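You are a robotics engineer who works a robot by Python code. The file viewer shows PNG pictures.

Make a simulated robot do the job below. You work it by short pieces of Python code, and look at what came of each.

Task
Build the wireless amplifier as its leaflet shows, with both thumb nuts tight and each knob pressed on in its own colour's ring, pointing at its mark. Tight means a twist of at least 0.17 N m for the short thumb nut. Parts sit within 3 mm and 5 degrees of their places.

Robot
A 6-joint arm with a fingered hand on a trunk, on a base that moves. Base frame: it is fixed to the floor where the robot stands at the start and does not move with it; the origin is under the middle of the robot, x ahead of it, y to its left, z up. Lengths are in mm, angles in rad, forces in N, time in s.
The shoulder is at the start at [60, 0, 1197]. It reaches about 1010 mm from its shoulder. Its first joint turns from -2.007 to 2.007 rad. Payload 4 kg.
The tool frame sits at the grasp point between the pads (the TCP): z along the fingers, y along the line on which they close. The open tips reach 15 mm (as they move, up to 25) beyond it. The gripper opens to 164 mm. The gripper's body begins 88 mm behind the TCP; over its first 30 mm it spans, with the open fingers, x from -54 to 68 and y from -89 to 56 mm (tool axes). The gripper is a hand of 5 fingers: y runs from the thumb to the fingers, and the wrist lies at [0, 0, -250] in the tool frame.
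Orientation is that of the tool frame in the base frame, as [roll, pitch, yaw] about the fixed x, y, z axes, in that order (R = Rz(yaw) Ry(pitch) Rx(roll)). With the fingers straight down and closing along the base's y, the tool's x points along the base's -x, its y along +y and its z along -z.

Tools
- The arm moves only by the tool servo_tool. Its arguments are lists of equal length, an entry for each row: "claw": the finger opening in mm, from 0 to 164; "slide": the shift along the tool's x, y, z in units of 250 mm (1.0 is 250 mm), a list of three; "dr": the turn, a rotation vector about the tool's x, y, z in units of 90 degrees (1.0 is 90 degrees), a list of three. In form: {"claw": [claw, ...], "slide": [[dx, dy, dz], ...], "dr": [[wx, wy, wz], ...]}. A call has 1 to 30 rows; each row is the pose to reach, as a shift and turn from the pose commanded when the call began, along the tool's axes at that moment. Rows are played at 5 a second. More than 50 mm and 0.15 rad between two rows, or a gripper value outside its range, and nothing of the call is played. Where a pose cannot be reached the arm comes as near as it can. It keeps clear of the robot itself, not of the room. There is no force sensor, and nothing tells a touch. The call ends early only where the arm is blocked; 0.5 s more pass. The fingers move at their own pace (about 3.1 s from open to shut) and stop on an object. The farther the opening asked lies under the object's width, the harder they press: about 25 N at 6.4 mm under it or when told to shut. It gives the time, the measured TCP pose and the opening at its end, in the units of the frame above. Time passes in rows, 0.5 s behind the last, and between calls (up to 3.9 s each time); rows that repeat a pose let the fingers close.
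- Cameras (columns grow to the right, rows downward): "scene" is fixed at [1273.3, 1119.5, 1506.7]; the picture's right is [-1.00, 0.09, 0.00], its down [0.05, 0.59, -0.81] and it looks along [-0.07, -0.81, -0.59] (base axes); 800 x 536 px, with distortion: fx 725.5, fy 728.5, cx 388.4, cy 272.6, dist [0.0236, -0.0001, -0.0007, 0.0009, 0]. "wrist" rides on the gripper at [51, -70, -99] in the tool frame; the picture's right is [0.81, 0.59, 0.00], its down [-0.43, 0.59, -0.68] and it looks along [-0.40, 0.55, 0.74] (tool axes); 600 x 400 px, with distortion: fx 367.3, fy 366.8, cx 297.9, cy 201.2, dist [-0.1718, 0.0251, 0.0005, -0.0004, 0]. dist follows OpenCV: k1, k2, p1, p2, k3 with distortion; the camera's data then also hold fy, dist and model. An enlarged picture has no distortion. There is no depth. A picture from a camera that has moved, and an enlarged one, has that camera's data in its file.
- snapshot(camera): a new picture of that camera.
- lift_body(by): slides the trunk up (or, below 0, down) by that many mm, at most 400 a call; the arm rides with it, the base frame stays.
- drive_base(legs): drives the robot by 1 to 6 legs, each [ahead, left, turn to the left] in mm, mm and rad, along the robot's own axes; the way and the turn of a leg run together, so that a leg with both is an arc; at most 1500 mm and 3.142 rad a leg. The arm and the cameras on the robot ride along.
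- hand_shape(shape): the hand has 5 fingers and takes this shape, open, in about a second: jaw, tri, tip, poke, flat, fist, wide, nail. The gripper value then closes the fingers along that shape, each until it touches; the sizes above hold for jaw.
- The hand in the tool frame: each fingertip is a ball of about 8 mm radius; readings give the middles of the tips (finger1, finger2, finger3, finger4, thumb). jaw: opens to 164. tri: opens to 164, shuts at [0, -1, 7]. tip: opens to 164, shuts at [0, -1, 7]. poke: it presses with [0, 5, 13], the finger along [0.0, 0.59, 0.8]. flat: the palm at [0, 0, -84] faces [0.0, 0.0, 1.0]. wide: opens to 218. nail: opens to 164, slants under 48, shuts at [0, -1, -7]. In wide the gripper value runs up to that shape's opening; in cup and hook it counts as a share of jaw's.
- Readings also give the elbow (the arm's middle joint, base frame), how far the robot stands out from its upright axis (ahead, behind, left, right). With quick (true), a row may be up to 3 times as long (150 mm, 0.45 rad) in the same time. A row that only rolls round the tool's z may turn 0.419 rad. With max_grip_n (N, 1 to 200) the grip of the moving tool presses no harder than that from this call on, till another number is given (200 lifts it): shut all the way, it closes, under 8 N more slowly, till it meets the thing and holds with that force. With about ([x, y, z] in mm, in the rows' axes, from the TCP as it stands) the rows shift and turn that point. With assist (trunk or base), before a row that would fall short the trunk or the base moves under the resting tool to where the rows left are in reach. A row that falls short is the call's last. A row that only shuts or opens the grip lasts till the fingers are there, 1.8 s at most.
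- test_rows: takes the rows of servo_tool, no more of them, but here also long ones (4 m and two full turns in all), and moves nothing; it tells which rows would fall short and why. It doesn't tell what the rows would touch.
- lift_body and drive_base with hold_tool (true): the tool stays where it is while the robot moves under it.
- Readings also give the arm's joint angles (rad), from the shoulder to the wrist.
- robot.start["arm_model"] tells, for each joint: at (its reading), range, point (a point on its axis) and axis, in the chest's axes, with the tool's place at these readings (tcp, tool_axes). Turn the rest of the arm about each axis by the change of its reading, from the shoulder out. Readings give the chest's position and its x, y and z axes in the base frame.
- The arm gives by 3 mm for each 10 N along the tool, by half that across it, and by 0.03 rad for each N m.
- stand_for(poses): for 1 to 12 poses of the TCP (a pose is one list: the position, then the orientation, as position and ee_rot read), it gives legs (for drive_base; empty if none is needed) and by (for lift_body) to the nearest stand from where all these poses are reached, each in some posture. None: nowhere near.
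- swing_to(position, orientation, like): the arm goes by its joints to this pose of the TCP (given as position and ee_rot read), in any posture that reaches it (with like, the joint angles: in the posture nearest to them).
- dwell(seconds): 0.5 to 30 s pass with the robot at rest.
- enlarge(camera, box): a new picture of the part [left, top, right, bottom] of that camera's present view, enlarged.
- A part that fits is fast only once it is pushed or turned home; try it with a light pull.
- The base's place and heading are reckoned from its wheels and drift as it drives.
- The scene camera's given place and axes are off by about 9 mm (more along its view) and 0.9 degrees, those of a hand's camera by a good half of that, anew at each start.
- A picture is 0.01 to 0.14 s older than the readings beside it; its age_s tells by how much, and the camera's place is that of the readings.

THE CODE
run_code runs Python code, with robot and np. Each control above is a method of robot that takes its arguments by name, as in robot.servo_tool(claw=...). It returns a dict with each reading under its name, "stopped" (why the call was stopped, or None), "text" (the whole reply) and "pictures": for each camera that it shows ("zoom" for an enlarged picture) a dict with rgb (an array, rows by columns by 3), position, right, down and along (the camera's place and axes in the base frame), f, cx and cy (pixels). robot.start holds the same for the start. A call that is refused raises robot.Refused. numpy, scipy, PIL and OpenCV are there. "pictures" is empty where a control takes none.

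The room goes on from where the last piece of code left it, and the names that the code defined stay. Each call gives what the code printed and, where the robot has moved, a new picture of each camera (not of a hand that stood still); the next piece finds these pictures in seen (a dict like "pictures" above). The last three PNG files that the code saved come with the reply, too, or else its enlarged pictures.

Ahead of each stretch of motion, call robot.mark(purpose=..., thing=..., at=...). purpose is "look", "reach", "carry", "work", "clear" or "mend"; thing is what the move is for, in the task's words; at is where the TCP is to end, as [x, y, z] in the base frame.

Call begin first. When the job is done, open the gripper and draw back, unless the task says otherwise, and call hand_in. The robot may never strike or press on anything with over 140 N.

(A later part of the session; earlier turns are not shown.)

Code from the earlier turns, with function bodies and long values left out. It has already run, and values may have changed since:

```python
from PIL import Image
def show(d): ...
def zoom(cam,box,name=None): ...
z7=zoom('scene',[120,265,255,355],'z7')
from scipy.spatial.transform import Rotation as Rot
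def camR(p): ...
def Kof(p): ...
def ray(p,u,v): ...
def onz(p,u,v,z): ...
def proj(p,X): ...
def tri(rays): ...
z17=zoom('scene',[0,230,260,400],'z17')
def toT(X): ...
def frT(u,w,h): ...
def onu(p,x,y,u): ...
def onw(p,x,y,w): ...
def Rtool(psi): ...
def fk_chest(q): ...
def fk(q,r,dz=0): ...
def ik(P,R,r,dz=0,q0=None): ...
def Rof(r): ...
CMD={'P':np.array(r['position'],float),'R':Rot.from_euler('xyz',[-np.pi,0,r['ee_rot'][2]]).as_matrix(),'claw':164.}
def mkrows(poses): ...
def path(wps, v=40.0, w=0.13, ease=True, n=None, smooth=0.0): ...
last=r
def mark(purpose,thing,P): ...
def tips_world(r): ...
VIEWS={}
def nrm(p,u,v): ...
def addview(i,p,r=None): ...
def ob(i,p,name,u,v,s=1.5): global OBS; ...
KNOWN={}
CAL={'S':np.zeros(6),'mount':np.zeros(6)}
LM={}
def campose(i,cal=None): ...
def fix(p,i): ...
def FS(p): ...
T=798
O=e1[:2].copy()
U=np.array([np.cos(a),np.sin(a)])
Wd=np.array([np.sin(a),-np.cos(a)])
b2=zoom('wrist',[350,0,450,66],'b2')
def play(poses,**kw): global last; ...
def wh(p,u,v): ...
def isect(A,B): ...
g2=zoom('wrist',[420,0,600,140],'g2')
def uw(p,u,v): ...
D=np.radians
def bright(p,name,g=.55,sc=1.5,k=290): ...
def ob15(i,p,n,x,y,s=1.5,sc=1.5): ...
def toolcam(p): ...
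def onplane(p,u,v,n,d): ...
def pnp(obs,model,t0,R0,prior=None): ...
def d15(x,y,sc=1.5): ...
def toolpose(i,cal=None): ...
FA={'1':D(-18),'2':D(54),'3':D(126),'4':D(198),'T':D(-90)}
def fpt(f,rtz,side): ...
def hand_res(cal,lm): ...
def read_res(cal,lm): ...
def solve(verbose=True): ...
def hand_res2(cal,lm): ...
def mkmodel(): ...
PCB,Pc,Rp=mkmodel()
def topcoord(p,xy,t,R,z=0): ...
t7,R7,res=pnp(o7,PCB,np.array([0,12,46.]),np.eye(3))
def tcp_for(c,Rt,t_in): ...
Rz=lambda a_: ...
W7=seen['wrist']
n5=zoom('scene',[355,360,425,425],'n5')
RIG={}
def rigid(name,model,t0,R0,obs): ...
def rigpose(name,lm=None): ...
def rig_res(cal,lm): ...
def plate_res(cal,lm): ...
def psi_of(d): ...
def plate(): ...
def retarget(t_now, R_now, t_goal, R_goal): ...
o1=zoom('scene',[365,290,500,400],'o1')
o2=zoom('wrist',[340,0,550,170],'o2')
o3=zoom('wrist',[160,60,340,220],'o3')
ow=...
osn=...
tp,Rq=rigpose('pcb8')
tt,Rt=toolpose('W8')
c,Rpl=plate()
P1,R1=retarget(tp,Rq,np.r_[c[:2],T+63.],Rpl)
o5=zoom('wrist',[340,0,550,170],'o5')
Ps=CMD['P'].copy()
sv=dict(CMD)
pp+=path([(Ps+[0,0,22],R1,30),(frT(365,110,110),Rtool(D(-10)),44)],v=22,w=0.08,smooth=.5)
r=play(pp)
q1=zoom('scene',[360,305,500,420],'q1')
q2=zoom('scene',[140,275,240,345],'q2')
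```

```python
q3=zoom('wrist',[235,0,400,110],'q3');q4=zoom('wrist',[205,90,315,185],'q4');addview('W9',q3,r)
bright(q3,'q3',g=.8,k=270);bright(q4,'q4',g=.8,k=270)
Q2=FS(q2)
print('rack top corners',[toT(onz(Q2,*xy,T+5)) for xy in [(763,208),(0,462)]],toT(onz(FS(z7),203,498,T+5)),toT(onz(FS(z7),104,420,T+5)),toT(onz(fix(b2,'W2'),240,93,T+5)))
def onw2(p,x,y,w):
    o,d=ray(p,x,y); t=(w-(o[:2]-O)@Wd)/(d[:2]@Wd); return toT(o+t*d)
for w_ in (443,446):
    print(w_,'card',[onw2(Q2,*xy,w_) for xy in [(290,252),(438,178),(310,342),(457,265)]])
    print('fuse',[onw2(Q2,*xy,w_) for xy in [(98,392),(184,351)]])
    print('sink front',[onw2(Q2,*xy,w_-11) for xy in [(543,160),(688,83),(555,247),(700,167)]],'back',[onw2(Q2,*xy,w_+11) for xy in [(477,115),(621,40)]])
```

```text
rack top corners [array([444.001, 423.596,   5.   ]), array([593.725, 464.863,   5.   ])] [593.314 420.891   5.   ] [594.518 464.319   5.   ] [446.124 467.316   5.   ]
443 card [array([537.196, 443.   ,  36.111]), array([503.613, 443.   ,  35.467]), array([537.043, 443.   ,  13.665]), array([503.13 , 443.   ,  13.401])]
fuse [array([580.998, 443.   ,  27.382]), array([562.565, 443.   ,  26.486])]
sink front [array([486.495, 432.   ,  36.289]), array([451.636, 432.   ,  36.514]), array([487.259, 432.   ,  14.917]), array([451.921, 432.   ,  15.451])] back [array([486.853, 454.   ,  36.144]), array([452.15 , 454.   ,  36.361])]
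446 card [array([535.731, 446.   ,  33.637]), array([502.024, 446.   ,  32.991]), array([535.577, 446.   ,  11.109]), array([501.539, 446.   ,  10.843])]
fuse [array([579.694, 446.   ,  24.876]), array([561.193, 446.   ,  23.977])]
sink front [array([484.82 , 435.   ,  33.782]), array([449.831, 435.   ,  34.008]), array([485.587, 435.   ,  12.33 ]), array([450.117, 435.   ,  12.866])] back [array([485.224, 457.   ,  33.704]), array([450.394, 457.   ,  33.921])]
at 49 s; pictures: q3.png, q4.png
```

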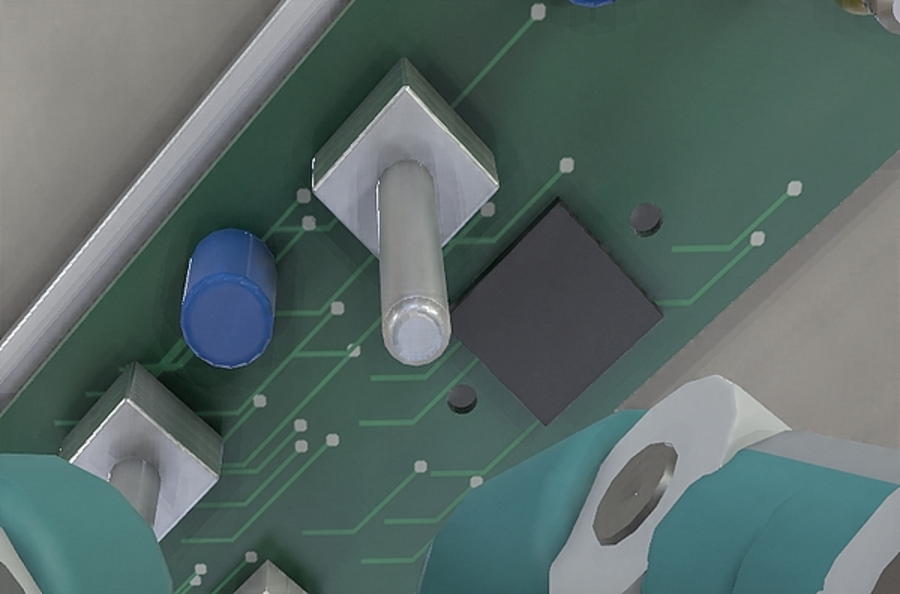

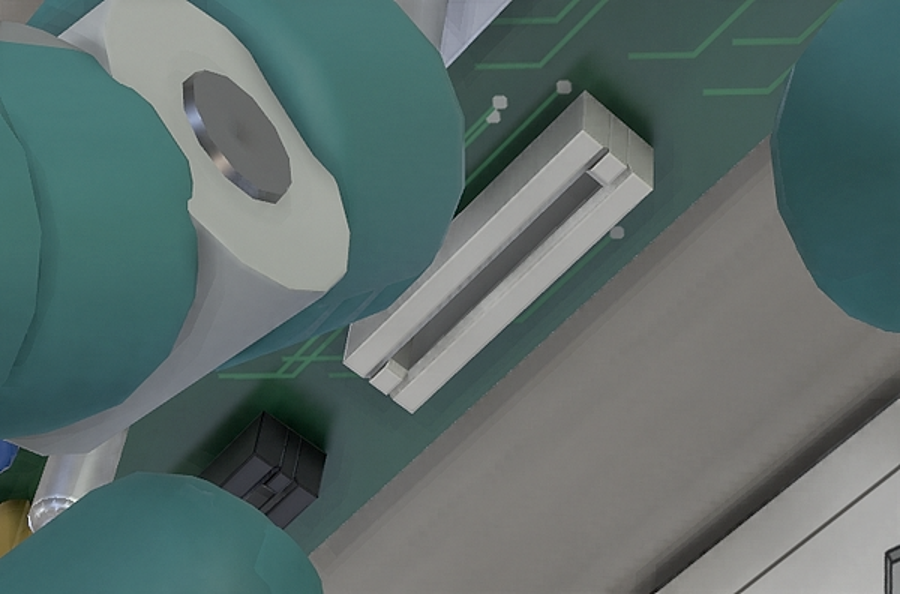

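```python
def unrig(n):
    RIG.pop(n,None)
    for k in('_t','_r'): KNOWN.pop(n+k,None);LM.pop(n+k,None)
unrig('pcb8')
ow=[('W9',q3,n,d15(*xy),1.2) for n,xy in dict(p_hsL=(646,219),p_hsR=(462,398),padA=(795,188),padB=(757,239),padC=(567,165),padH=(539,12),padD=(304,196),padE=(309,223),padF=(338,308),padG=(354,351),p_chipBL=(663,316),p_chipBR=(545,425),p_shB=(417,336),p_pad4=(333,440),p_pad1=(420,467),p_pad2=(476,482)).items()]
ow+=[('W9',q4,n,d15(*xy),2.) for n,xy in dict(p_sFR=(344,363),p_sBR=(411,413),p_sBL=(653,188),p_sFL=(583,130),p_fBL=(318,496),p_fFL=(254,453)).items()]
osn=[('S',q1,n,xy,1.2) for n,xy in dict(cBL=(111,401),cFL=(246,489),cFR=(669,158),cBR=(549,87),p_hsL=(240,352),p_hsR=(305,303),p_shB=(338,238),p_shY=(440,163),p_shR=(537,92),p_chipBL=(230,323),p_chipBR=(271,294),p_sFL=(383,237),p_sBL=(359,222),p_sFR=(463,174)).items()]
c,Rpl=plate()
rigid('pcb',PCB,np.r_[c[:2],T+13.3],Rpl,ow+osn)
ob('S',q1,'postL',199,316,1);ob('S',q1,'postR',595,26,1)
s=solve();print(rig_res(CAL,LM)[-72:].round(1))
tp,Rq=rigpose('pcb');c,Rpl=plate()
print('pcb',toT(tp),np.degrees(Rot.from_matrix(Rtool(0).T@Rq).as_rotvec()),'plate',toT(c),np.degrees(psi_of(LM['postL']-LM['postR'])),'standoffs',[toT(LM[n])[2] for n in('soFL','soFR','soBR')])
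Wt=toolcam(W7)
for nm,mid,dis in [('shut',(220,176),(276,164)),('26',(167,124),(242,127)),('43',(142,104),(225,111)),('78',(93,78),(186,73)),('99',(72,70),(165,52))]:
    print(nm,onplane(Wt,*mid,(1,0,0),9.75)[1:],onplane(Wt,*dis,(1,0,0),8.4)[1:])
Z=FS(z17);G2=fix(g2,'W2b') if 'W2b' in CAL else None
print('post',isect(uw(Z,510,243),uw(G2,165,70)),isect(uw(Z,420,280),uw(G2,303,15)),isect(uw(Z,402,290),uw(G2,303,15)))
print('fin',tri([ray(FS(q2),621,40),ray(fix(b2,'W2'),276,65)]),toT(tri([ray(FS(q2),621,40),ray(fix(b2,'W2'),276,65)])[0]))
print('fin7',toT(tri([ray(FS(q2),477,115),ray(G2,87,42)])[0]))
```

```text
cost 85.01139756014503 n 528
S [17.987  9.642 -7.742] [  8.65  -38.363 -30.945]
mount [ 3.233  2.696 -4.509] [-1.659  5.404 -2.758]
W3 [0.841 0.219 0.345] [-1.66  -0.708  0.569]
W4 [-0.3   -0.041 -0.596] [-0.08   0.279 -0.303]
W7 [-0.277 -0.388  0.862] [-0.362 -1.455 -0.711]
W8 [0.289 0.571 0.758] [ 0.015 -0.944  1.452]
[ 0.3  1.3 -0.2  0.5 -0.8  0.4 -0.2 -0.6  0.4 -0.4 -0.4 -0.2 -0.4 -0.1 -0.2 -0.2 -0.8  0.2 -0.3 -0.2  0.1  0.1  1.5 -0.   0.5  0.3 -0.1  0.1  0.3 -0.4  0.1
 -0.1 -0.3 -0.2  0.3 -0.4 -0.2  0.1 -0.  -0.6 -0.4 -0.2 -0.  -0.2  0.2 -2.9 -2.   0.   1.1 -0.9 -7.  -2.5  0.5 -0.5  0.4  0.3  0.5 -0.1  0.9  0.1 -0.3  0.6
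 -0.1  1.7 -0.8  1.5 -0.5 -0.7 -0.1 -0.1  0.4  1.8]
pcb [346.718 107.069  13.205] [ 0.076  0.07  -0.252] plate [347.459 106.455  56.704] 0.45012330397905226 standoffs [np.float64(11.430812304912024), np.float64(11.703834539934292), np.float64(11.33624458805889)]
shut [-37.241 -39.626] [-16.755 -12.018]
26 [-53.65  -38.767] [-32.992 -11.476]
43 [-60.185 -39.642] [-40.158 -12.308]
78 [-70.226 -44.28 ] [-55.182 -13.453]
99 [-73.709 -46.713] [-62.699 -13.777]
post [522.307 505.211] [571.889 506.412] [578.608 514.652]
fin (array([1483.598,  205.75 ,  833.532]), [0.19, 0.19]) [452.102 455.177  35.532]
fin7 [486.947 453.995  35.823]
at 49 s; pictures: none, as the robot has not moved
```

```python
VIEWS['W9']['use']=True
RIG['pcb']['obs']=[o for o in RIG['pcb']['obs'] if not(o[0]=='S' and o[1]=='cBR')]
s=solve(False);tp,Rq=rigpose('pcb');print(toT(tp),np.degrees(Rot.from_matrix(Rtool(0).T@Rq).as_rotvec()))
Wt=toolcam(W7)
print('base',onplane(Wt,84,378,(1,0,0),0),'parked mid',(lambda X:(X@[.951,-.309,0],X[2]))(onplane(Wt,533,55,(-.309,-.951,0),9)))
RT=[7,21,29.5,47,58,90];RM=[37,53.6,60,70.2,73.7,74];ZM=[-39.6,-38.8,-39.6,-44.3,-46.7,-46.2];RD=[16.8,33,40.2,55.2,62.7,85.8];ZD=[-12,-11.5,-12.3,-13.5,-13.8,-14.4]
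def handpts(shape,rad):
    # spheres (x,y,z,radius) in the tool frame, with a label
    out=[];lab=[]
    for f,a_ in FA.items():
        if shape=='tri' and f in'14': ch=[(46,-84,11),(80,-54,11),(104,-27,10),(118,-12,10)]
        else: ch=[(46,-84,11),(np.interp(rad,RT,RM),np.interp(rad,RT,ZM),11),(np.interp(rad,RT,RD),np.interp(rad,RT,ZD),10),(rad,7,8)]
        ch=np.array(ch,float)
        for k in range(3):
            for t_ in np.linspace(0,1,9):
                q=ch[k]*(1-t_)+ch[k+1]*t_;out.append([q[0]*np.cos(a_),q[0]*np.sin(a_),q[1],q[2]]);lab.append(f+str(k))
        for z in(-98,-112): out.append([42*np.cos(a_),42*np.sin(a_),z,16]);lab.append('palm')
    for rr,z,rs in[(60,-112,9),(80,-113,9),(97,-108,13),(107,-120,14),(100,-138,4),(70,-140,4)]: out.append([rr*.588,-rr*.809,z,rs]);lab.append('cam')
    for z,rs in[(-125,42),(-160,33),(-195,37),(-220,38),(-250,42)]: out.append([0,0,z,rs]);lab.append('wrist')
    return np.array(out),lab
def sd_box(X,lo,hi):
    d=np.maximum(np.array(lo)-X,X-np.array(hi));return np.linalg.norm(np.maximum(d,0),axis=1)+np.minimum(d.max(1),0)
def sd_cyl(X,u,w,rad,h):
    d=np.c_[np.hypot(X[:,0]-u,X[:,1]-w)-rad,X[:,2]-h];return np.linalg.norm(np.maximum(d,0),axis=1)+np.minimum(d.max(1),0)
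print('leaflet',toT(LM['leafBL']),toT(LM['leafTL']))
LB,LT=toT(LM['leafBL']),toT(LM['leafTL']);le=(LT-LB)[1:];LL=np.linalg.norm(le);le/=LL
def sd_leaf(X):
    Y=np.c_[X[:,0],(X[:,1:]-LB[1:])@le,(X[:,1:]-LB[1:])@np.array([le[1],-le[0]])];return sd_box(Y,[92,-3,0],[513,LL,4])
def sd_gus(X,u):
    d=np.c_[np.abs(X[:,0]-u)-2,(X[:,1]-(351-.29*X[:,2]))*.96,-((X[:,1:]-LB[1:])@np.array([le[1],-le[0]]))];return np.linalg.norm(np.maximum(d,0),axis=1)+np.minimum(d.max(1),0)
PC=toT(tp)
ENV={'leaflet':sd_leaf,'gusset1':lambda X:sd_gus(X,176),'gusset2':lambda X:sd_gus(X,428),'table':lambda X:X[:,2]-1.5,'winpost':lambda X:sd_box(X,[522,505,-100],[574,600,2000]),'wall':lambda X:514-X[:,1],'bar':lambda X:sd_box(X,[-900,505,300],[600,600,330]),
 'cover':lambda X:sd_box(X,[597,175,0],[664,387,43]),'sink_r':lambda X:sd_box(X,[452,432.5,0],[487,454.5,36]),'mod_r':lambda X:sd_box(X,[503,442.5,0],[537,446,36]),'fuse_r':lambda X:sd_box(X,[562,441,0],[581.5,447,27]),
 'pcb':lambda X:sd_box(X,[PC[0]-97,PC[1]-26,0],[PC[0]+97,PC[1]+26,13.2])}
for n,du in(('shB',44),('shY',0),('shR',-44)): ENV[n]=(lambda X,du=du:sd_cyl(X,PC[0]+du,PC[1]-12,3,63))
for n in('postL','postR'): ENV[n]=(lambda X,q=toT(LM[n]):sd_cyl(X,q[0],q[1],3.8,57))
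def toTa(X): return np.c_[(X[:,:2]-O)@U,(X[:,:2]-O)@Wd,X[:,2]-T]
def clear(P,R,shape,rad,skip=(),q=None,dz=0,top=4,extra=None):
    S_,lab=handpts(shape,rad)
    if extra is not None: S_=np.vstack([S_,extra]);lab=lab+['held']*len(extra)
    X=S_[:,:3]@R.T+P;rs=S_[:,3]
    if q is not None:
        pts=fk(q,last,dz)[2];fa=np.array([pts[5]+(pts[4]-pts[5])*t_ for t_ in np.linspace(0,1,20)]);X=np.vstack([X,fa]);rs=np.r_[rs,[38]*20];lab=lab+['forearm']*20
    X=toTa(X);out=[]
    for n,f in ENV.items():
        if n in skip: continue
        d=f(X)-rs;k=d.argmin();out.append((round(float(d[k]),1),n,lab[k]))
    return sorted(out)[:top]
def Rt_(psi,fw=0,side=0):
    # fw: the wrist leans toward the robot; side: the wrist leans to the left (+u); degrees
    u3=np.r_[U,0];w3=np.r_[Wd,0]
    return Rot.from_rotvec(D(fw)*np.cross([0,0,1],-w3)).as_matrix()@Rot.from_rotvec(D(side)*np.cross([0,0,1],u3)).as_matrix()@Rtool(D(psi))
def ev(name,ball,R,shape,rad,skip=(),q7=0,dz=0,q5=0):
    P=frT(*ball)-R@np.array([0,0,7.]);q0=np.array([0,1.0,0,1.5,q5,.6,q7]);q,e=ik(P,R,last,dz,q0)
    print(name,'q',q.round(2),round(e,1),clear(P,R,shape,rad,skip,q,dz))
ev('sink pick',(469.5,445.5,28),Rt_(0),'tri',28,('sink_r',))
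for sd in(-6,-3,0,3,6):
    ev('sink place side %d'%sd,(PC[0]+44,PC[1]+10,27.5),Rt_(180,0,sd),'tri',21,q7=-3.)
for fw,sd in((15,0),(15,8),(15,14),(12,14),(18,14)):
    ev('mod pick %d %d'%(fw,sd),(520,443.5,29),Rt_(180,fw,sd),'tri',17,('mod_r','sink_r'),q7=-3)
for sd in(0,-8,-14): ev('mod place %d'%sd,(PC[0]-20,PC[1]+14,31),Rt_(0,0,sd),'tri',10)
for sd in(0,-8,-14,8): ev('fuse place %d'%sd,(PC[0]-66,PC[1]+14,28),Rt_(0,0,sd),'tri',12);ev('fuse pick %d'%sd,(572,444,22),Rt_(0,0,sd),'tri',17,('fuse_r','mod_r','sink_r'))
```

```text
[346.788 106.402  13.266] [ 0.036  0.036 -0.351]
base [  0.    -46.102 -87.044] parked mid (np.float64(80.46232471154217), np.float64(-51.63710593854967))
leaflet [511.993 168.744   5.007] [512.459 318.156 266.719]
sink pick q [-0.11  1.18  0.    1.09 -0.    0.87  0.13] 0.0 [(9.9, 'wall', '20'), (10.5, 'winpost', '20'), (17.1, 'cover', '12'), (18.5, 'table', '22')]
sink place side -6 q [ 0.08  0.63  0.    2.35  0.57  0.19 -3.77] 0.0 [(2.2, 'shB', '32'), (5.0, 'pcb', '22'), (6.6, 'shY', '21'), (16.7, 'table', '22')]
sink place side -3 q [ 0.04  0.63  0.    2.35  0.32  0.17 -3.48] 0.0 [(2.3, 'shB', '22'), (5.7, 'pcb', '22'), (7.8, 'shY', '21'), (16.6, 'postL', '31')]
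sink place side 0 q [-0.    0.63  0.    2.36 -0.    0.16 -3.12] 0.0 [(2.3, 'shB', '22'), (6.3, 'pcb', '22'), (9.1, 'shY', '21'), (15.7, 'postL', '31')]
sink place side 3 q [-0.04  0.63  0.    2.35 -0.32  0.17 -2.77] 0.0 [(2.3, 'shB', '22'), (5.7, 'pcb', '32'), (10.6, 'shY', '21'), (14.7, 'postL', '31')]
sink place side 6 q [-0.08  0.63  0.    2.35 -0.56  0.2  -2.5 ] 0.0 [(2.2, 'shB', '22'), (5.0, 'pcb', '32'), (12.1, 'shY', '21'), (13.8, 'postL', '31')]
mod pick 15 0 q [-0.21  1.04  0.    1.39 -0.13  0.45 -2.81] 0.0 [(5.8, 'wall', 'cam'), (12.7, 'leaflet', 'forearm'), (15.3, 'winpost', 'T0'), (15.9, 'table', '22')]
mod pick 15 8 q [-0.26  1.07  0.    1.35 -0.4   0.55 -2.52] 0.0 [(7.7, 'wall', 'cam'), (14.6, 'table', '32'), (15.1, 'winpost', 'T0'), (23.7, 'fuse_r', '32')]
mod pick 15 14 q [-0.3   1.1   0.    1.3  -0.54  0.64 -2.38] 0.0 [(8.7, 'wall', 'cam'), (13.6, 'table', '32'), (14.9, 'winpost', 'T0'), (22.4, 'fuse_r', '32')]
mod pick 12 14 q [-0.3   1.12  0.    1.24 -0.46  0.71 -2.46] 0.0 [(0.6, 'wall', 'cam'), (12.0, 'winpost', 'T0'), (14.3, 'table', '32'), (22.5, 'fuse_r', '32')]
mod pick 18 14 q [-0.31  1.08  0.    1.35 -0.63  0.58 -2.27] 0.0 [(13.0, 'table', '32'), (17.0, 'wall', 'cam'), (17.8, 'winpost', 'T0'), (22.3, 'fuse_r', '32')]
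mod place 0 q [ 0.18  0.62  0.    2.33 -0.    0.18 -0.17] 0.0 [(5.6, 'postL', '12'), (6.7, 'shY', 'T1'), (9.8, 'pcb', '22'), (10.7, 'shR', 'T1')]
mod place -8 q [ 0.28  0.64  0.    2.31  0.53  0.27 -0.79] 0.0 [(6.5, 'shR', 'T1'), (9.0, 'pcb', '32'), (9.4, 'postL', '12'), (10.2, 'shY', 'T1')]
mod place -14 q [ 0.35  0.66  0.    2.28  0.7   0.36 -1.02] 0.0 [(3.2, 'shR', 'T1'), (8.4, 'pcb', '32'), (10.8, 'table', '42'), (12.2, 'shY', 'T1')]
fuse place 0 q [ 0.31  0.64  0.    2.3  -0.    0.2  -0.29] 0.0 [(-3.7, 'shB', '12'), (6.8, 'pcb', '22'), (8.8, 'shR', 'T1'), (9.0, 'postR', 'T2')]
fuse pick 0 q [-0.26  1.25  0.    0.96 -0.    0.93  0.27] 0.0 [(10.5, 'winpost', '30'), (12.5, 'table', '22'), (17.0, 'cover', '12'), (19.5, 'wall', '20')]
fuse place -8 q [ 0.4   0.66  0.    2.26  0.45  0.3  -0.83] 0.0 [(-2.4, 'shB', '12'), (5.8, 'pcb', '32'), (7.0, 'postR', 'T1'), (11.9, 'shR', 'T1')]
fuse pick -8 q [-0.21  1.22  0.    1.02  0.18  0.87  0.11] 0.0 [(10.5, 'winpost', '30'), (11.1, 'table', '32'), (19.5, 'wall', '20'), (19.6, 'cover', '12')]
fuse place -14 q [ 0.46  0.69  0.    2.23  0.6   0.4  -1.02] 0.0 [(3.8, 'shB', '12'), (5.1, 'pcb', '32'), (5.3, 'postR', 'T1'), (7.8, 'table', '42')]
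fuse pick -14 q [-0.17  1.22  0.    1.05  0.32  0.86 -0.02] 0.0 [(1.8, 'table', '42'), (10.5, 'winpost', '30'), (19.5, 'wall', '20'), (24.3, 'cover', '12')]
fuse place 8 q [ 0.21  0.64  0.    2.32 -0.75  0.2   0.54] 0.0 [(-4.6, 'shB', '12'), (5.1, 'shR', 'T1'), (5.8, 'pcb', '22'), (9.6, 'shY', '11')]
fuse pick 8 q [-0.31  1.29  0.    0.88 -0.16  1.02  0.41] 0.0 [(10.5, 'winpost', '30'), (11.1, 'table', '22'), (17.1, 'cover', '11'), (19.5, 'wall', '20')]
at 49 s; pictures: none, as the robot has not moved
```

```python
OFF=frT(2.1,3.0,-2.3)-frT(0,0,0)
def ballP(u,w,h,R): return frT(u,w,h)-R@np.array([0,0,7.])+OFF
def checkpath(pp,shape,skip=(),extra=None,c0=None,q7=None,every=False):
    q=np.array(last['joint angles']);worst=[];c=CMD['claw'] if c0 is None else c0
    for k,(P,R,cl) in enumerate(pp):
        c=c+np.clip(cl-c,-10.6,10.6);q,e=ik(P-OFF,R,last,0,q)
        cs=clear(P-OFF,R,shape,c/2+8,skip,q,0,1,extra)[0];worst.append((cs,k))
        if every: print(k,toT(P-OFF).round(),round(c),q.round(2),round(e,1),cs)
    print('rows',len(pp),'worst',sorted(worst)[:3],'end q',q.round(2))
Rs=Rt_(0,0,-3);Pg=ballP(469.5,445.5,28.5,Rs)
mark('reach','heat sink',Pg)
CMD['claw']=164
wps=[(frT(410,175,250),Rt_(-5),115),(frT(450,290,318),Rt_(0),75),(frT(470,425,300),Rs,44),(Pg+frT(0,-2,150)-frT(0,0,0),Rs,42),(Pg+[0,0,45],Rs,42),(Pg,Rs,42)]
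pp=path(wps,v=40,smooth=0.8)
pp=pp[:-2]+[(Pg+[0,0,z],Rs,42) for z in (22,10,3,0)] if False else pp
checkpath(pp,'tri',every=True)
print(robot.test_rows(**mkrows(pp))['text'])
```

```text
0 [367. 112. 124.] 160 [ 0.07  0.33  0.    2.43 -0.    0.38  0.11] 0.0 (28.1, 'leaflet', '22')
1 [375. 124. 149.] 151 [ 0.04  0.28  0.    2.4  -0.    0.46  0.12] 0.0 (34.4, 'leaflet', '22')
2 [386. 140. 183.] 140 [ 0.01  0.21  0.    2.36 -0.    0.57  0.13] 0.0 (42.3, 'gusset2', '22')
3 [397. 156. 217.] 130 [-0.02  0.16  0.    2.3  -0.    0.68  0.14] 0.0 (50.1, 'leaflet', '22')
4 [408. 175. 248.] 119 [-0.04  0.14  0.    2.22 -0.    0.78  0.14] 0.0 (53.3, 'leaflet', '22')
5 [419. 203. 270.] 109 [-0.06  0.17  0.    2.12 -0.    0.86  0.14] 0.0 (44.9, 'leaflet', '22')
6 [430. 235. 289.] 98 [-0.08  0.22  0.    2.   -0.    0.93  0.14] 0.0 (31.1, 'leaflet', '22')
7 [441. 267. 308.] 87 [-0.1   0.28  0.    1.87 -0.    1.    0.13] 0.0 (27.3, 'leaflet', '22')
8 [450. 302. 316.] 77 [-0.11  0.36  0.    1.73  0.01  1.05  0.12] 0.0 (39.4, 'leaflet', '32')
9 [456. 339. 313.] 66 [-0.1   0.46  0.    1.59  0.02  1.09  0.11] 0.0 (36.5, 'leaflet', 'T2')
10 [461. 377. 308.] 56 [-0.1   0.57  0.    1.44  0.04  1.14  0.1 ] 0.0 (33.5, 'leaflet', 'T2')
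11 [466. 411. 298.] 46 [-0.09  0.67  0.    1.29  0.05  1.17  0.09] 0.0 (34.7, 'bar', '30')
12 [468. 428. 271.] 43 [-0.09  0.75  0.    1.23  0.06  1.16  0.08] 0.0 (17.6, 'bar', '20')
13 [469. 435. 233.] 43 [-0.09  0.82  0.    1.22  0.06  1.1   0.08] 0.0 (16.6, 'bar', '20')
14 [469. 441. 194.] 42 [-0.09  0.89  0.    1.2   0.06  1.05  0.08] 0.0 (13.7, 'wall', '30')
15 [469. 444. 156.] 42 [-0.09  0.95  0.    1.18  0.06  1.    0.07] 0.0 (10.7, 'wall', '20')
16 [469. 445. 117.] 42 [-0.09  1.02  0.    1.17  0.06  0.95  0.07] 0.0 (10.0, 'wall', '20')
17 [469. 445.  78.] 42 [-0.09  1.09  0.    1.14  0.07  0.91  0.06] 0.0 (9.4, 'wall', '20')
18 [469. 446.  49.] 42 [-0.09  1.14  0.    1.12  0.07  0.88  0.06] 0.0 (7.4, 'sink_r', '32')
19 [469. 446.  35.] 42 [-0.09  1.17  0.    1.1   0.07  0.86  0.06] 0.0 (6.5, 'sink_r', '22')
rows 20 worst [((6.5, 'sink_r', '22'), 19), ((7.4, 'sink_r', '32'), 18), ((9.4, 'wall', '20'), 17)] end q [-0.09  1.17  0.    1.1   0.07  0.86  0.06]
every row is in reach
fingertips at the last pose, as now bent (base frame): [[1502.0, 251.0, 828.0], [1517.0, 220.0, 827.0], [1493.0, 196.0, 825.0], [1462.0, 212.0, 825.0], [1468.0, 247.0, 826.0]]
at 49 s; pictures: scene, wrist
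```

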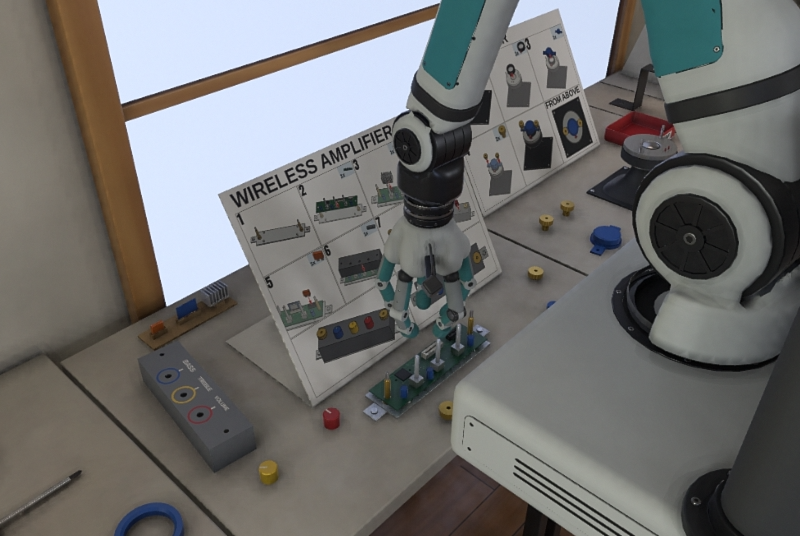

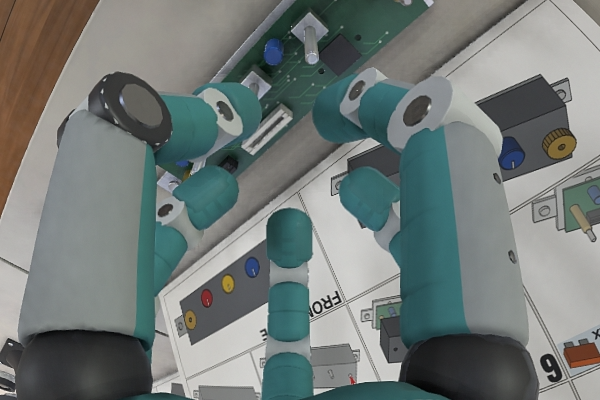

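```python
wps=wps[:-2]+[(Pg+[0,0,26],Rs,42)]
pp=path(wps,v=40,smooth=0.8)
r=robot.hand_shape(shape='tri');print(r['width'])
r=play(pp);print(r['fingertips'])
u1=zoom('wrist',[200,70,440,230],'u1');addview('W10',u1,r);bright(u1,'u1',g=.8,k=270)
u2=zoom('scene',[135,235,265,350],'u2')
```

```text
158.5
t 55.1 cmd [471.234 448.5    59.19 ] meas-cmd [-4.01 -4.23  1.21] drot [ 0.002 -0.001  0.001] width 41.8 chest z 1211.7 q7 0.061 {}
[[108.8, -34.1, -6.4], [16.4, 24.0, 7.0], [-16.9, 23.9, 7.2], [-112.6, -36.8, -10.5], [0.2, -28.7, 5.9]]
at 55 s; pictures: scene, wrist, u1.png, u2.png
```

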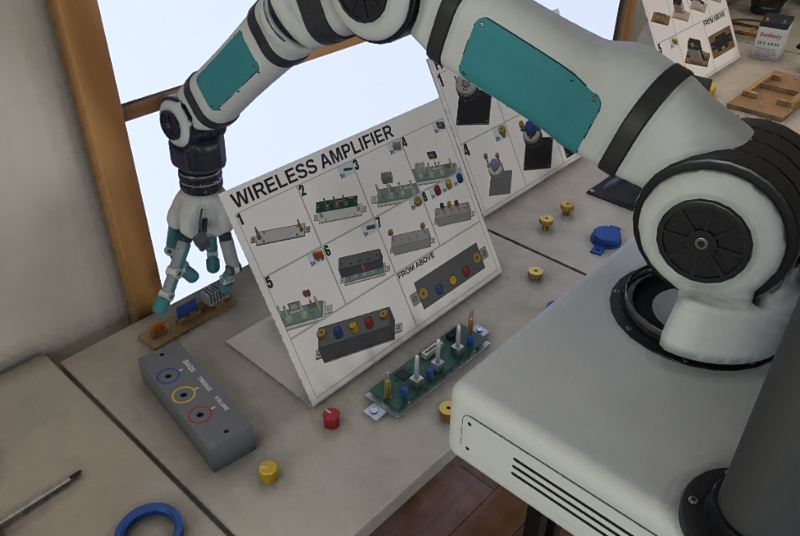

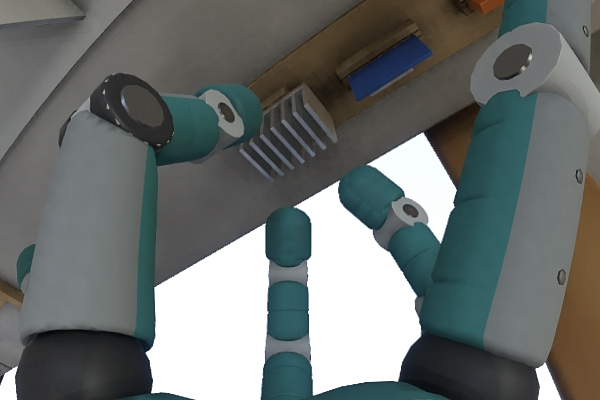

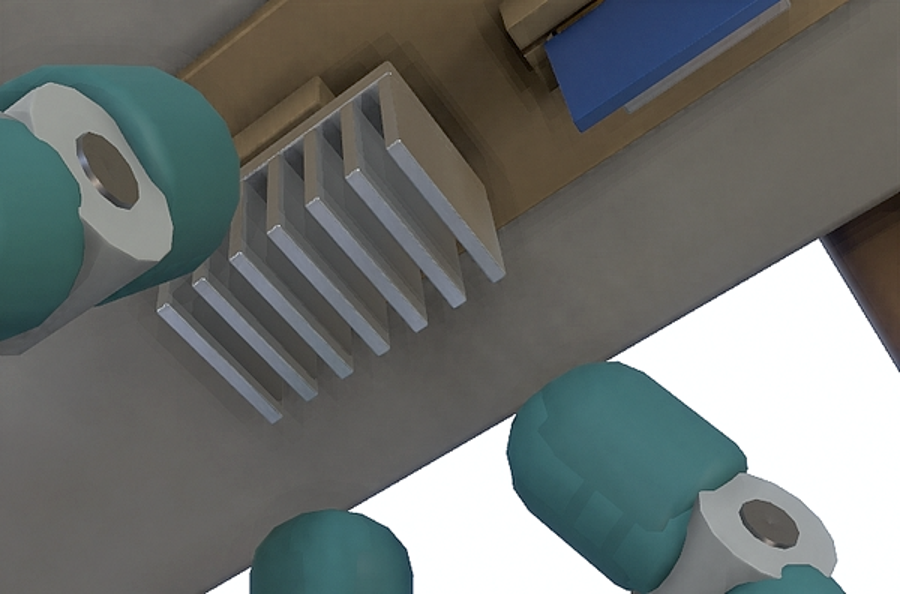

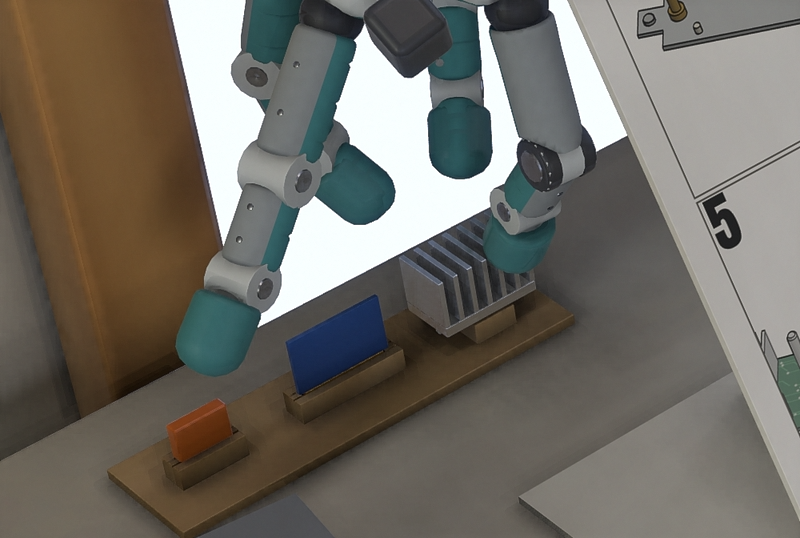

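```python
u3=zoom('wrist',[325,0,510,115],'u3');bright(u3,'u3',g=.6,k=290)
u4=zoom('wrist',[225,75,350,190],'u4');bright(u4,'u4',g=.7,k=290)
Image.fromarray(q2['rgb'][20:420,270:730]).resize((1150,1000),Image.BICUBIC).point(lambda x:min(255,int((x/255)**.7*290))).save('u5.png')
```

```text
at 55 s; pictures: u3.png, u4.png, u5.png
```

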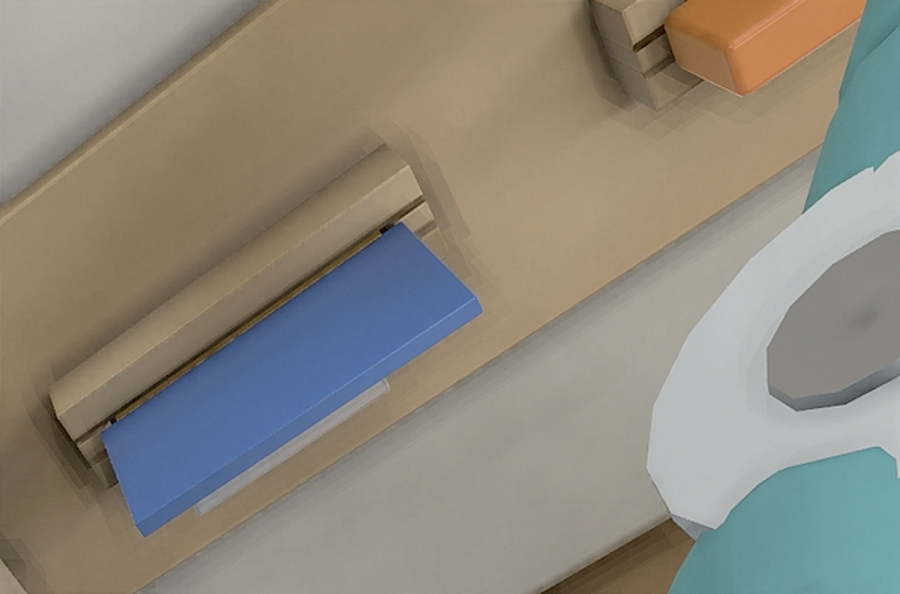

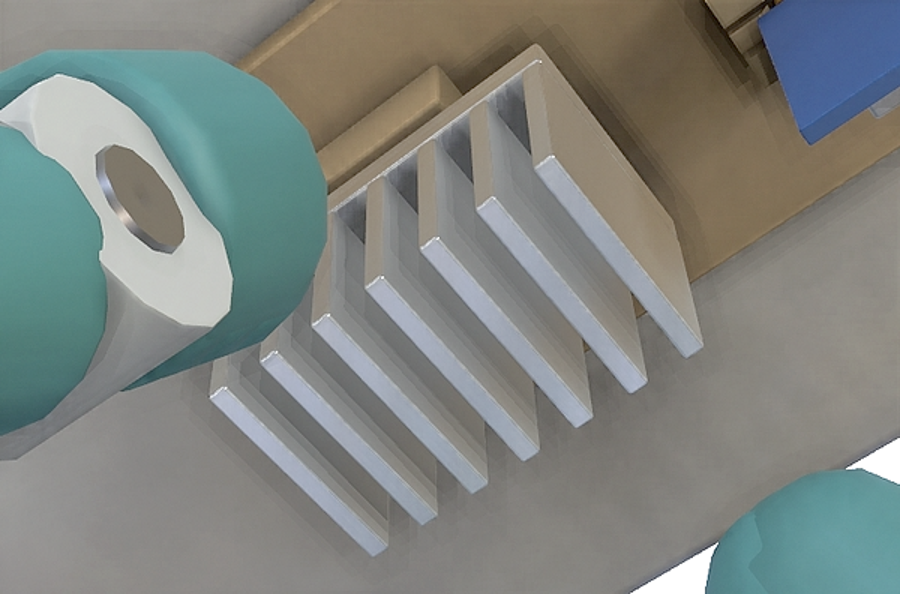

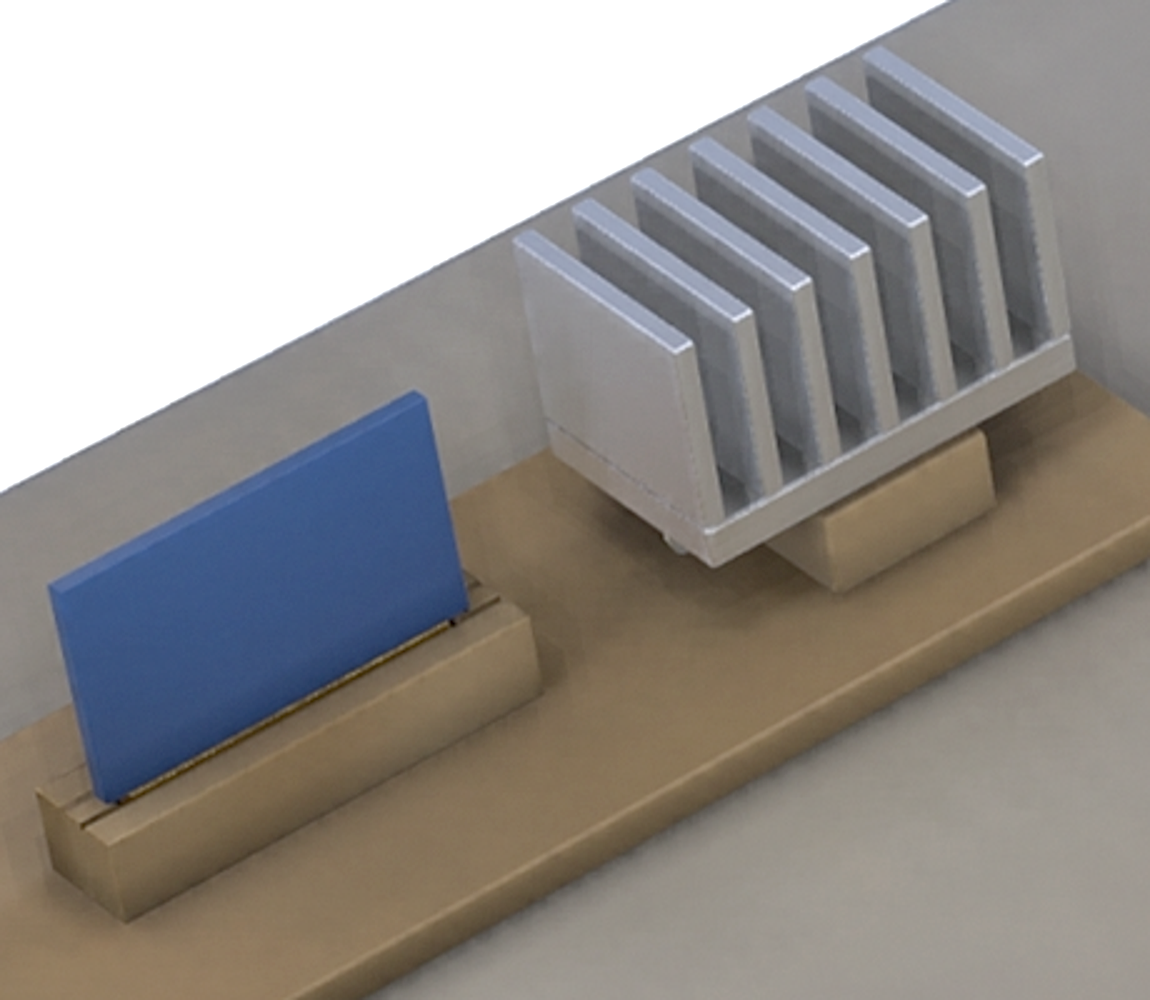

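```python
def u5(x,y): return ((x+.5)/2.5-.5+270,(y+.5)/2.5-.5+20)
for n,a1,a2 in [('hs_TFL',(553,155),(677,354)),('hs_TBL',(704,346),(513,239)),('hs_TFR',(210,398),(1044,154)),('hs_TBR',(372,557),(880,46)),('hs_BFL',(537,43),(714,568))]:
    ob15('W10',u4,n,*a1,s=1.5);ob('S',q2,n,*u5(*a2),1.)
ob('W2',b2,'hs_TBR',274,67,2)
for n,a1,a2 in [('md_TFL',(476,296),(62,594)),('md_TBL',(482,311),(49,584)),('md_TFR',(138,524),(428,399)),('md_TBR',(145,537),(415,390)),('md_BFL',(402,222),(105,803)),('md_BFR',(101,431),(468,608))]:
    ob15('W10',u3,n,*a1,s=1.5);ob('S',q2,n,*u5(*a2),1.)
ob15('W10',u3,'fu_TBR',743,96,3);ob('S',q2,'fu_TBR',179,347,2)
ob15('W10',u3,'fu_TFR',728,45,3);ob('S',q2,'fu_TFR',191,357,2)
s=solve()
for n in LM:
    if n[:3] in('hs_','md_','fu_'): print(n,toT(LM[n]))
print('tool',toT(toolpose('W10')[0]),'cmd',toT(CMD['P']))
```

```text
cost 74.26688093355246 n 604
S [18.478  9.273 -8.854] [  8.056 -38.468 -31.094]
mount [ 3.143  2.652 -4.68 ] [-1.898  6.061 -3.113]
W7 [-0.528 -0.217  0.758] [-0.148 -0.996 -1.161]
W8 [-0.017  0.749  0.606] [ 0.285 -0.694  1.082]
W9 [-0.392  0.363 -0.137] [0.208 0.29  0.579]
W10 [-0.589 -0.402 -0.49 ] [-0.766  0.375  0.075]
fu_TBR [563.198 444.311  26.272]
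fu_TFR [563.273 439.765  26.359]
hs_BFL [487.123 432.714  13.728]
hs_TBL [487.56  454.322  35.527]
hs_TBR [451.707 455.012  35.447]
hs_TFL [487.097 432.71   35.189]
hs_TFR [451.38  433.263  35.478]
md_BFL [537.434 441.929  13.884]
md_BFR [503.748 442.219  13.913]
md_TBL [537.354 443.771  34.612]
md_TBR [503.566 444.536  34.419]
md_TFL [537.344 442.193  34.538]
md_TFR [503.592 442.894  34.43 ]
tool [468.087 444.075  60.475] cmd [471.234 448.5    59.19 ]
at 55 s; pictures: none, as the robot has not moved
```

```python
OFF=CMD['P']-toolpose('W10')[0]
hc=np.mean([LM[n] for n in('hs_TFL','hs_TBL','hs_TFR','hs_TBR')],0);hu=toT(hc)
Rs=Rt_(1.0,0,-3);Pg=ballP(hu[0],hu[1]+2,27.8,Rs)
mark('reach','heat sink',Pg)
pp=[(CMD['P']*(1-k)+Pg*k,Rs,c_) for k,c_ in((.25,42),(.6,42),(.88,40),(1,36))]+[(Pg,Rs,0.)]*2
r=play(pp,max_grip_n=14);print(r['fingertips'])
mark('carry','heat sink',frT(PC[0]+44,PC[1]+10,36))
r=play([(Pg+[0,0,z],Rs,0.) for z in(3,10,19,26)]);print(r['fingertips'])
v1=zoom('wrist',[210,110,380,260],'v1');bright(v1,'v1',g=.7,k=290)
v2=zoom('scene',[170,245,260,310],'v2');bright(v2,'v2',g=.7,k=290)
```

```text
t 57.8 cmd [472.217 450.252  33.506] meas-cmd [-3.205 -4.811  0.794] drot [ 0.005 -0.     0.001] width 21.5 chest z 1211.7 q7 0.045 {}
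[[99.5, -33.4, -1.1], [9.5, 13.7, 6.1], [-9.0, 14.5, 6.1], [-98.7, -31.8, 0.8], [0.1, -18.4, 5.6]]
t 59.1 cmd [472.217 450.252  59.506] meas-cmd [-2.664 -2.204  1.794] drot [ 0.005 -0.     0.001] width 20.7 chest z 1211.7 q7 0.049 {}
[[89.0, -29.3, 4.3], [9.5, 13.7, 6.1], [-9.0, 14.5, 6.1], [-95.0, -31.3, 2.6], [0.0, -18.4, 5.7]]
at 59 s; pictures: scene, wrist, v1.png, v2.png
```

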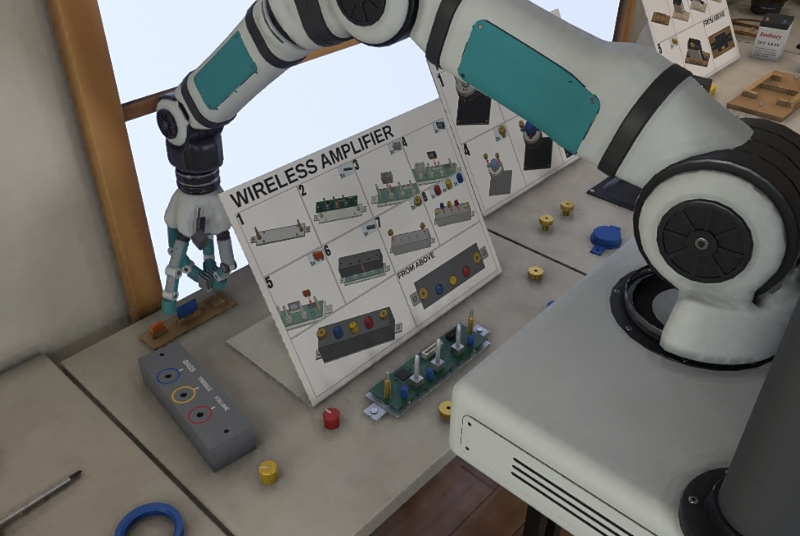

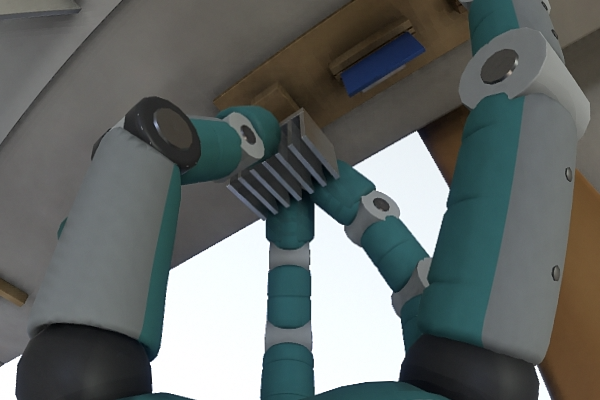

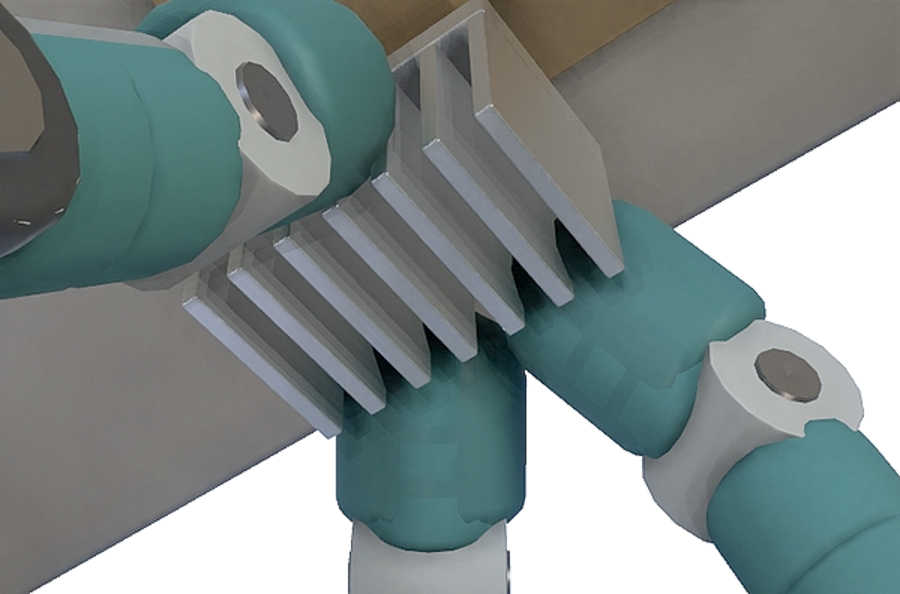

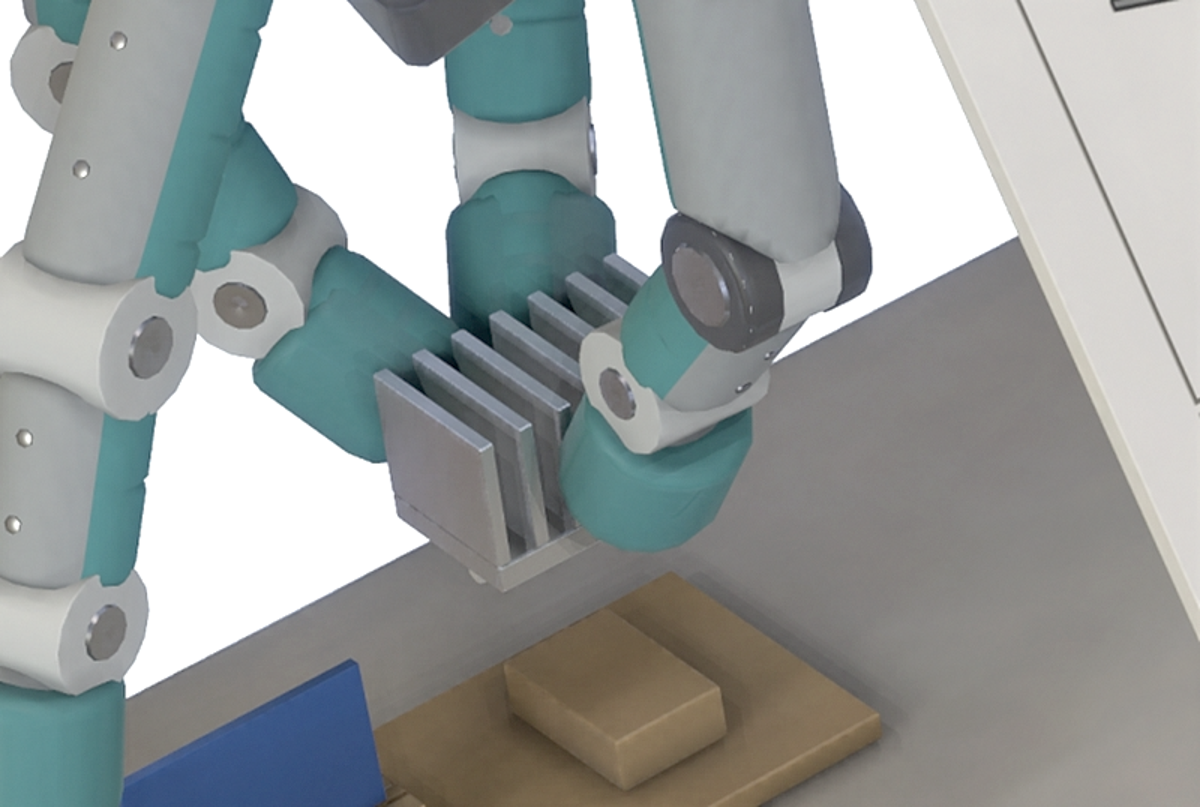

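```python
HSM={'TFL':(17.9,-10.85,0),'TBL':(17.9,10.85,0),'TFR':(-17.9,-10.85,0),'TBR':(-17.9,10.85,0),'BFL':(17.9,-10.85,21.7),'BBL':(17.9,10.85,21.7),'BFR':(-17.9,-10.85,21.7),'BBR':(-17.9,10.85,21.7)}
HSM={k:np.array(v,float) for k,v in HSM.items()}
V1=toolcam(v1)
oh=[(V1,'TFL',d15(492,104)),(V1,'TBL',d15(625,268)),(V1,'TFR',d15(183,306)),(V1,'TBR',d15(327,439)),(V1,'BBL',d15(599,145))]
th,Rh,res=pnp(oh,HSM,np.array([0,-2,-1.]),np.eye(3));print(th,np.degrees(Rot.from_matrix(Rh).as_rotvec()),res.round(1))
addview('W11',v1,r);tt,Rt=toolpose('W11')
print(proj(FS(v2),[tt+Rt@(Rh@HSM[k]+th) for k in('TFL','TBL','BFL','BBL')])*1.5)
Wt=toolcam(seen['wrist']);print('parked mid',(lambda X:(X@[.951,-.309,0],X[2]))(onplane(Wt,499,66,(-.309,-.951,0),9)))
v3=zoom('scene',[140,200,260,330],'v3')
print(proj(FS(v3),[tt+Rt@np.array(x) for x in([86,-28,7],[89,-29,4.3],[70,-23,10])]))
```

```text
[-0.075 -2.689 -0.987] [-0.97  -3.219 -0.09 ] [ 0.2  0.3 -0.1 -0.4 -0.7 -0.1  0.6 -0.2 -0.   0.3]
[[472.729 457.183]
 [366.457 383.112]
 [497.902 599.04 ]
 [392.595 524.326]]
parked mid (np.float64(75.57365574529456), np.float64(-47.39442874606033))
[[281.002 449.045]
 [274.085 447.562]
 [313.564 430.962]]
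at 59 s; pictures: v3.png
```

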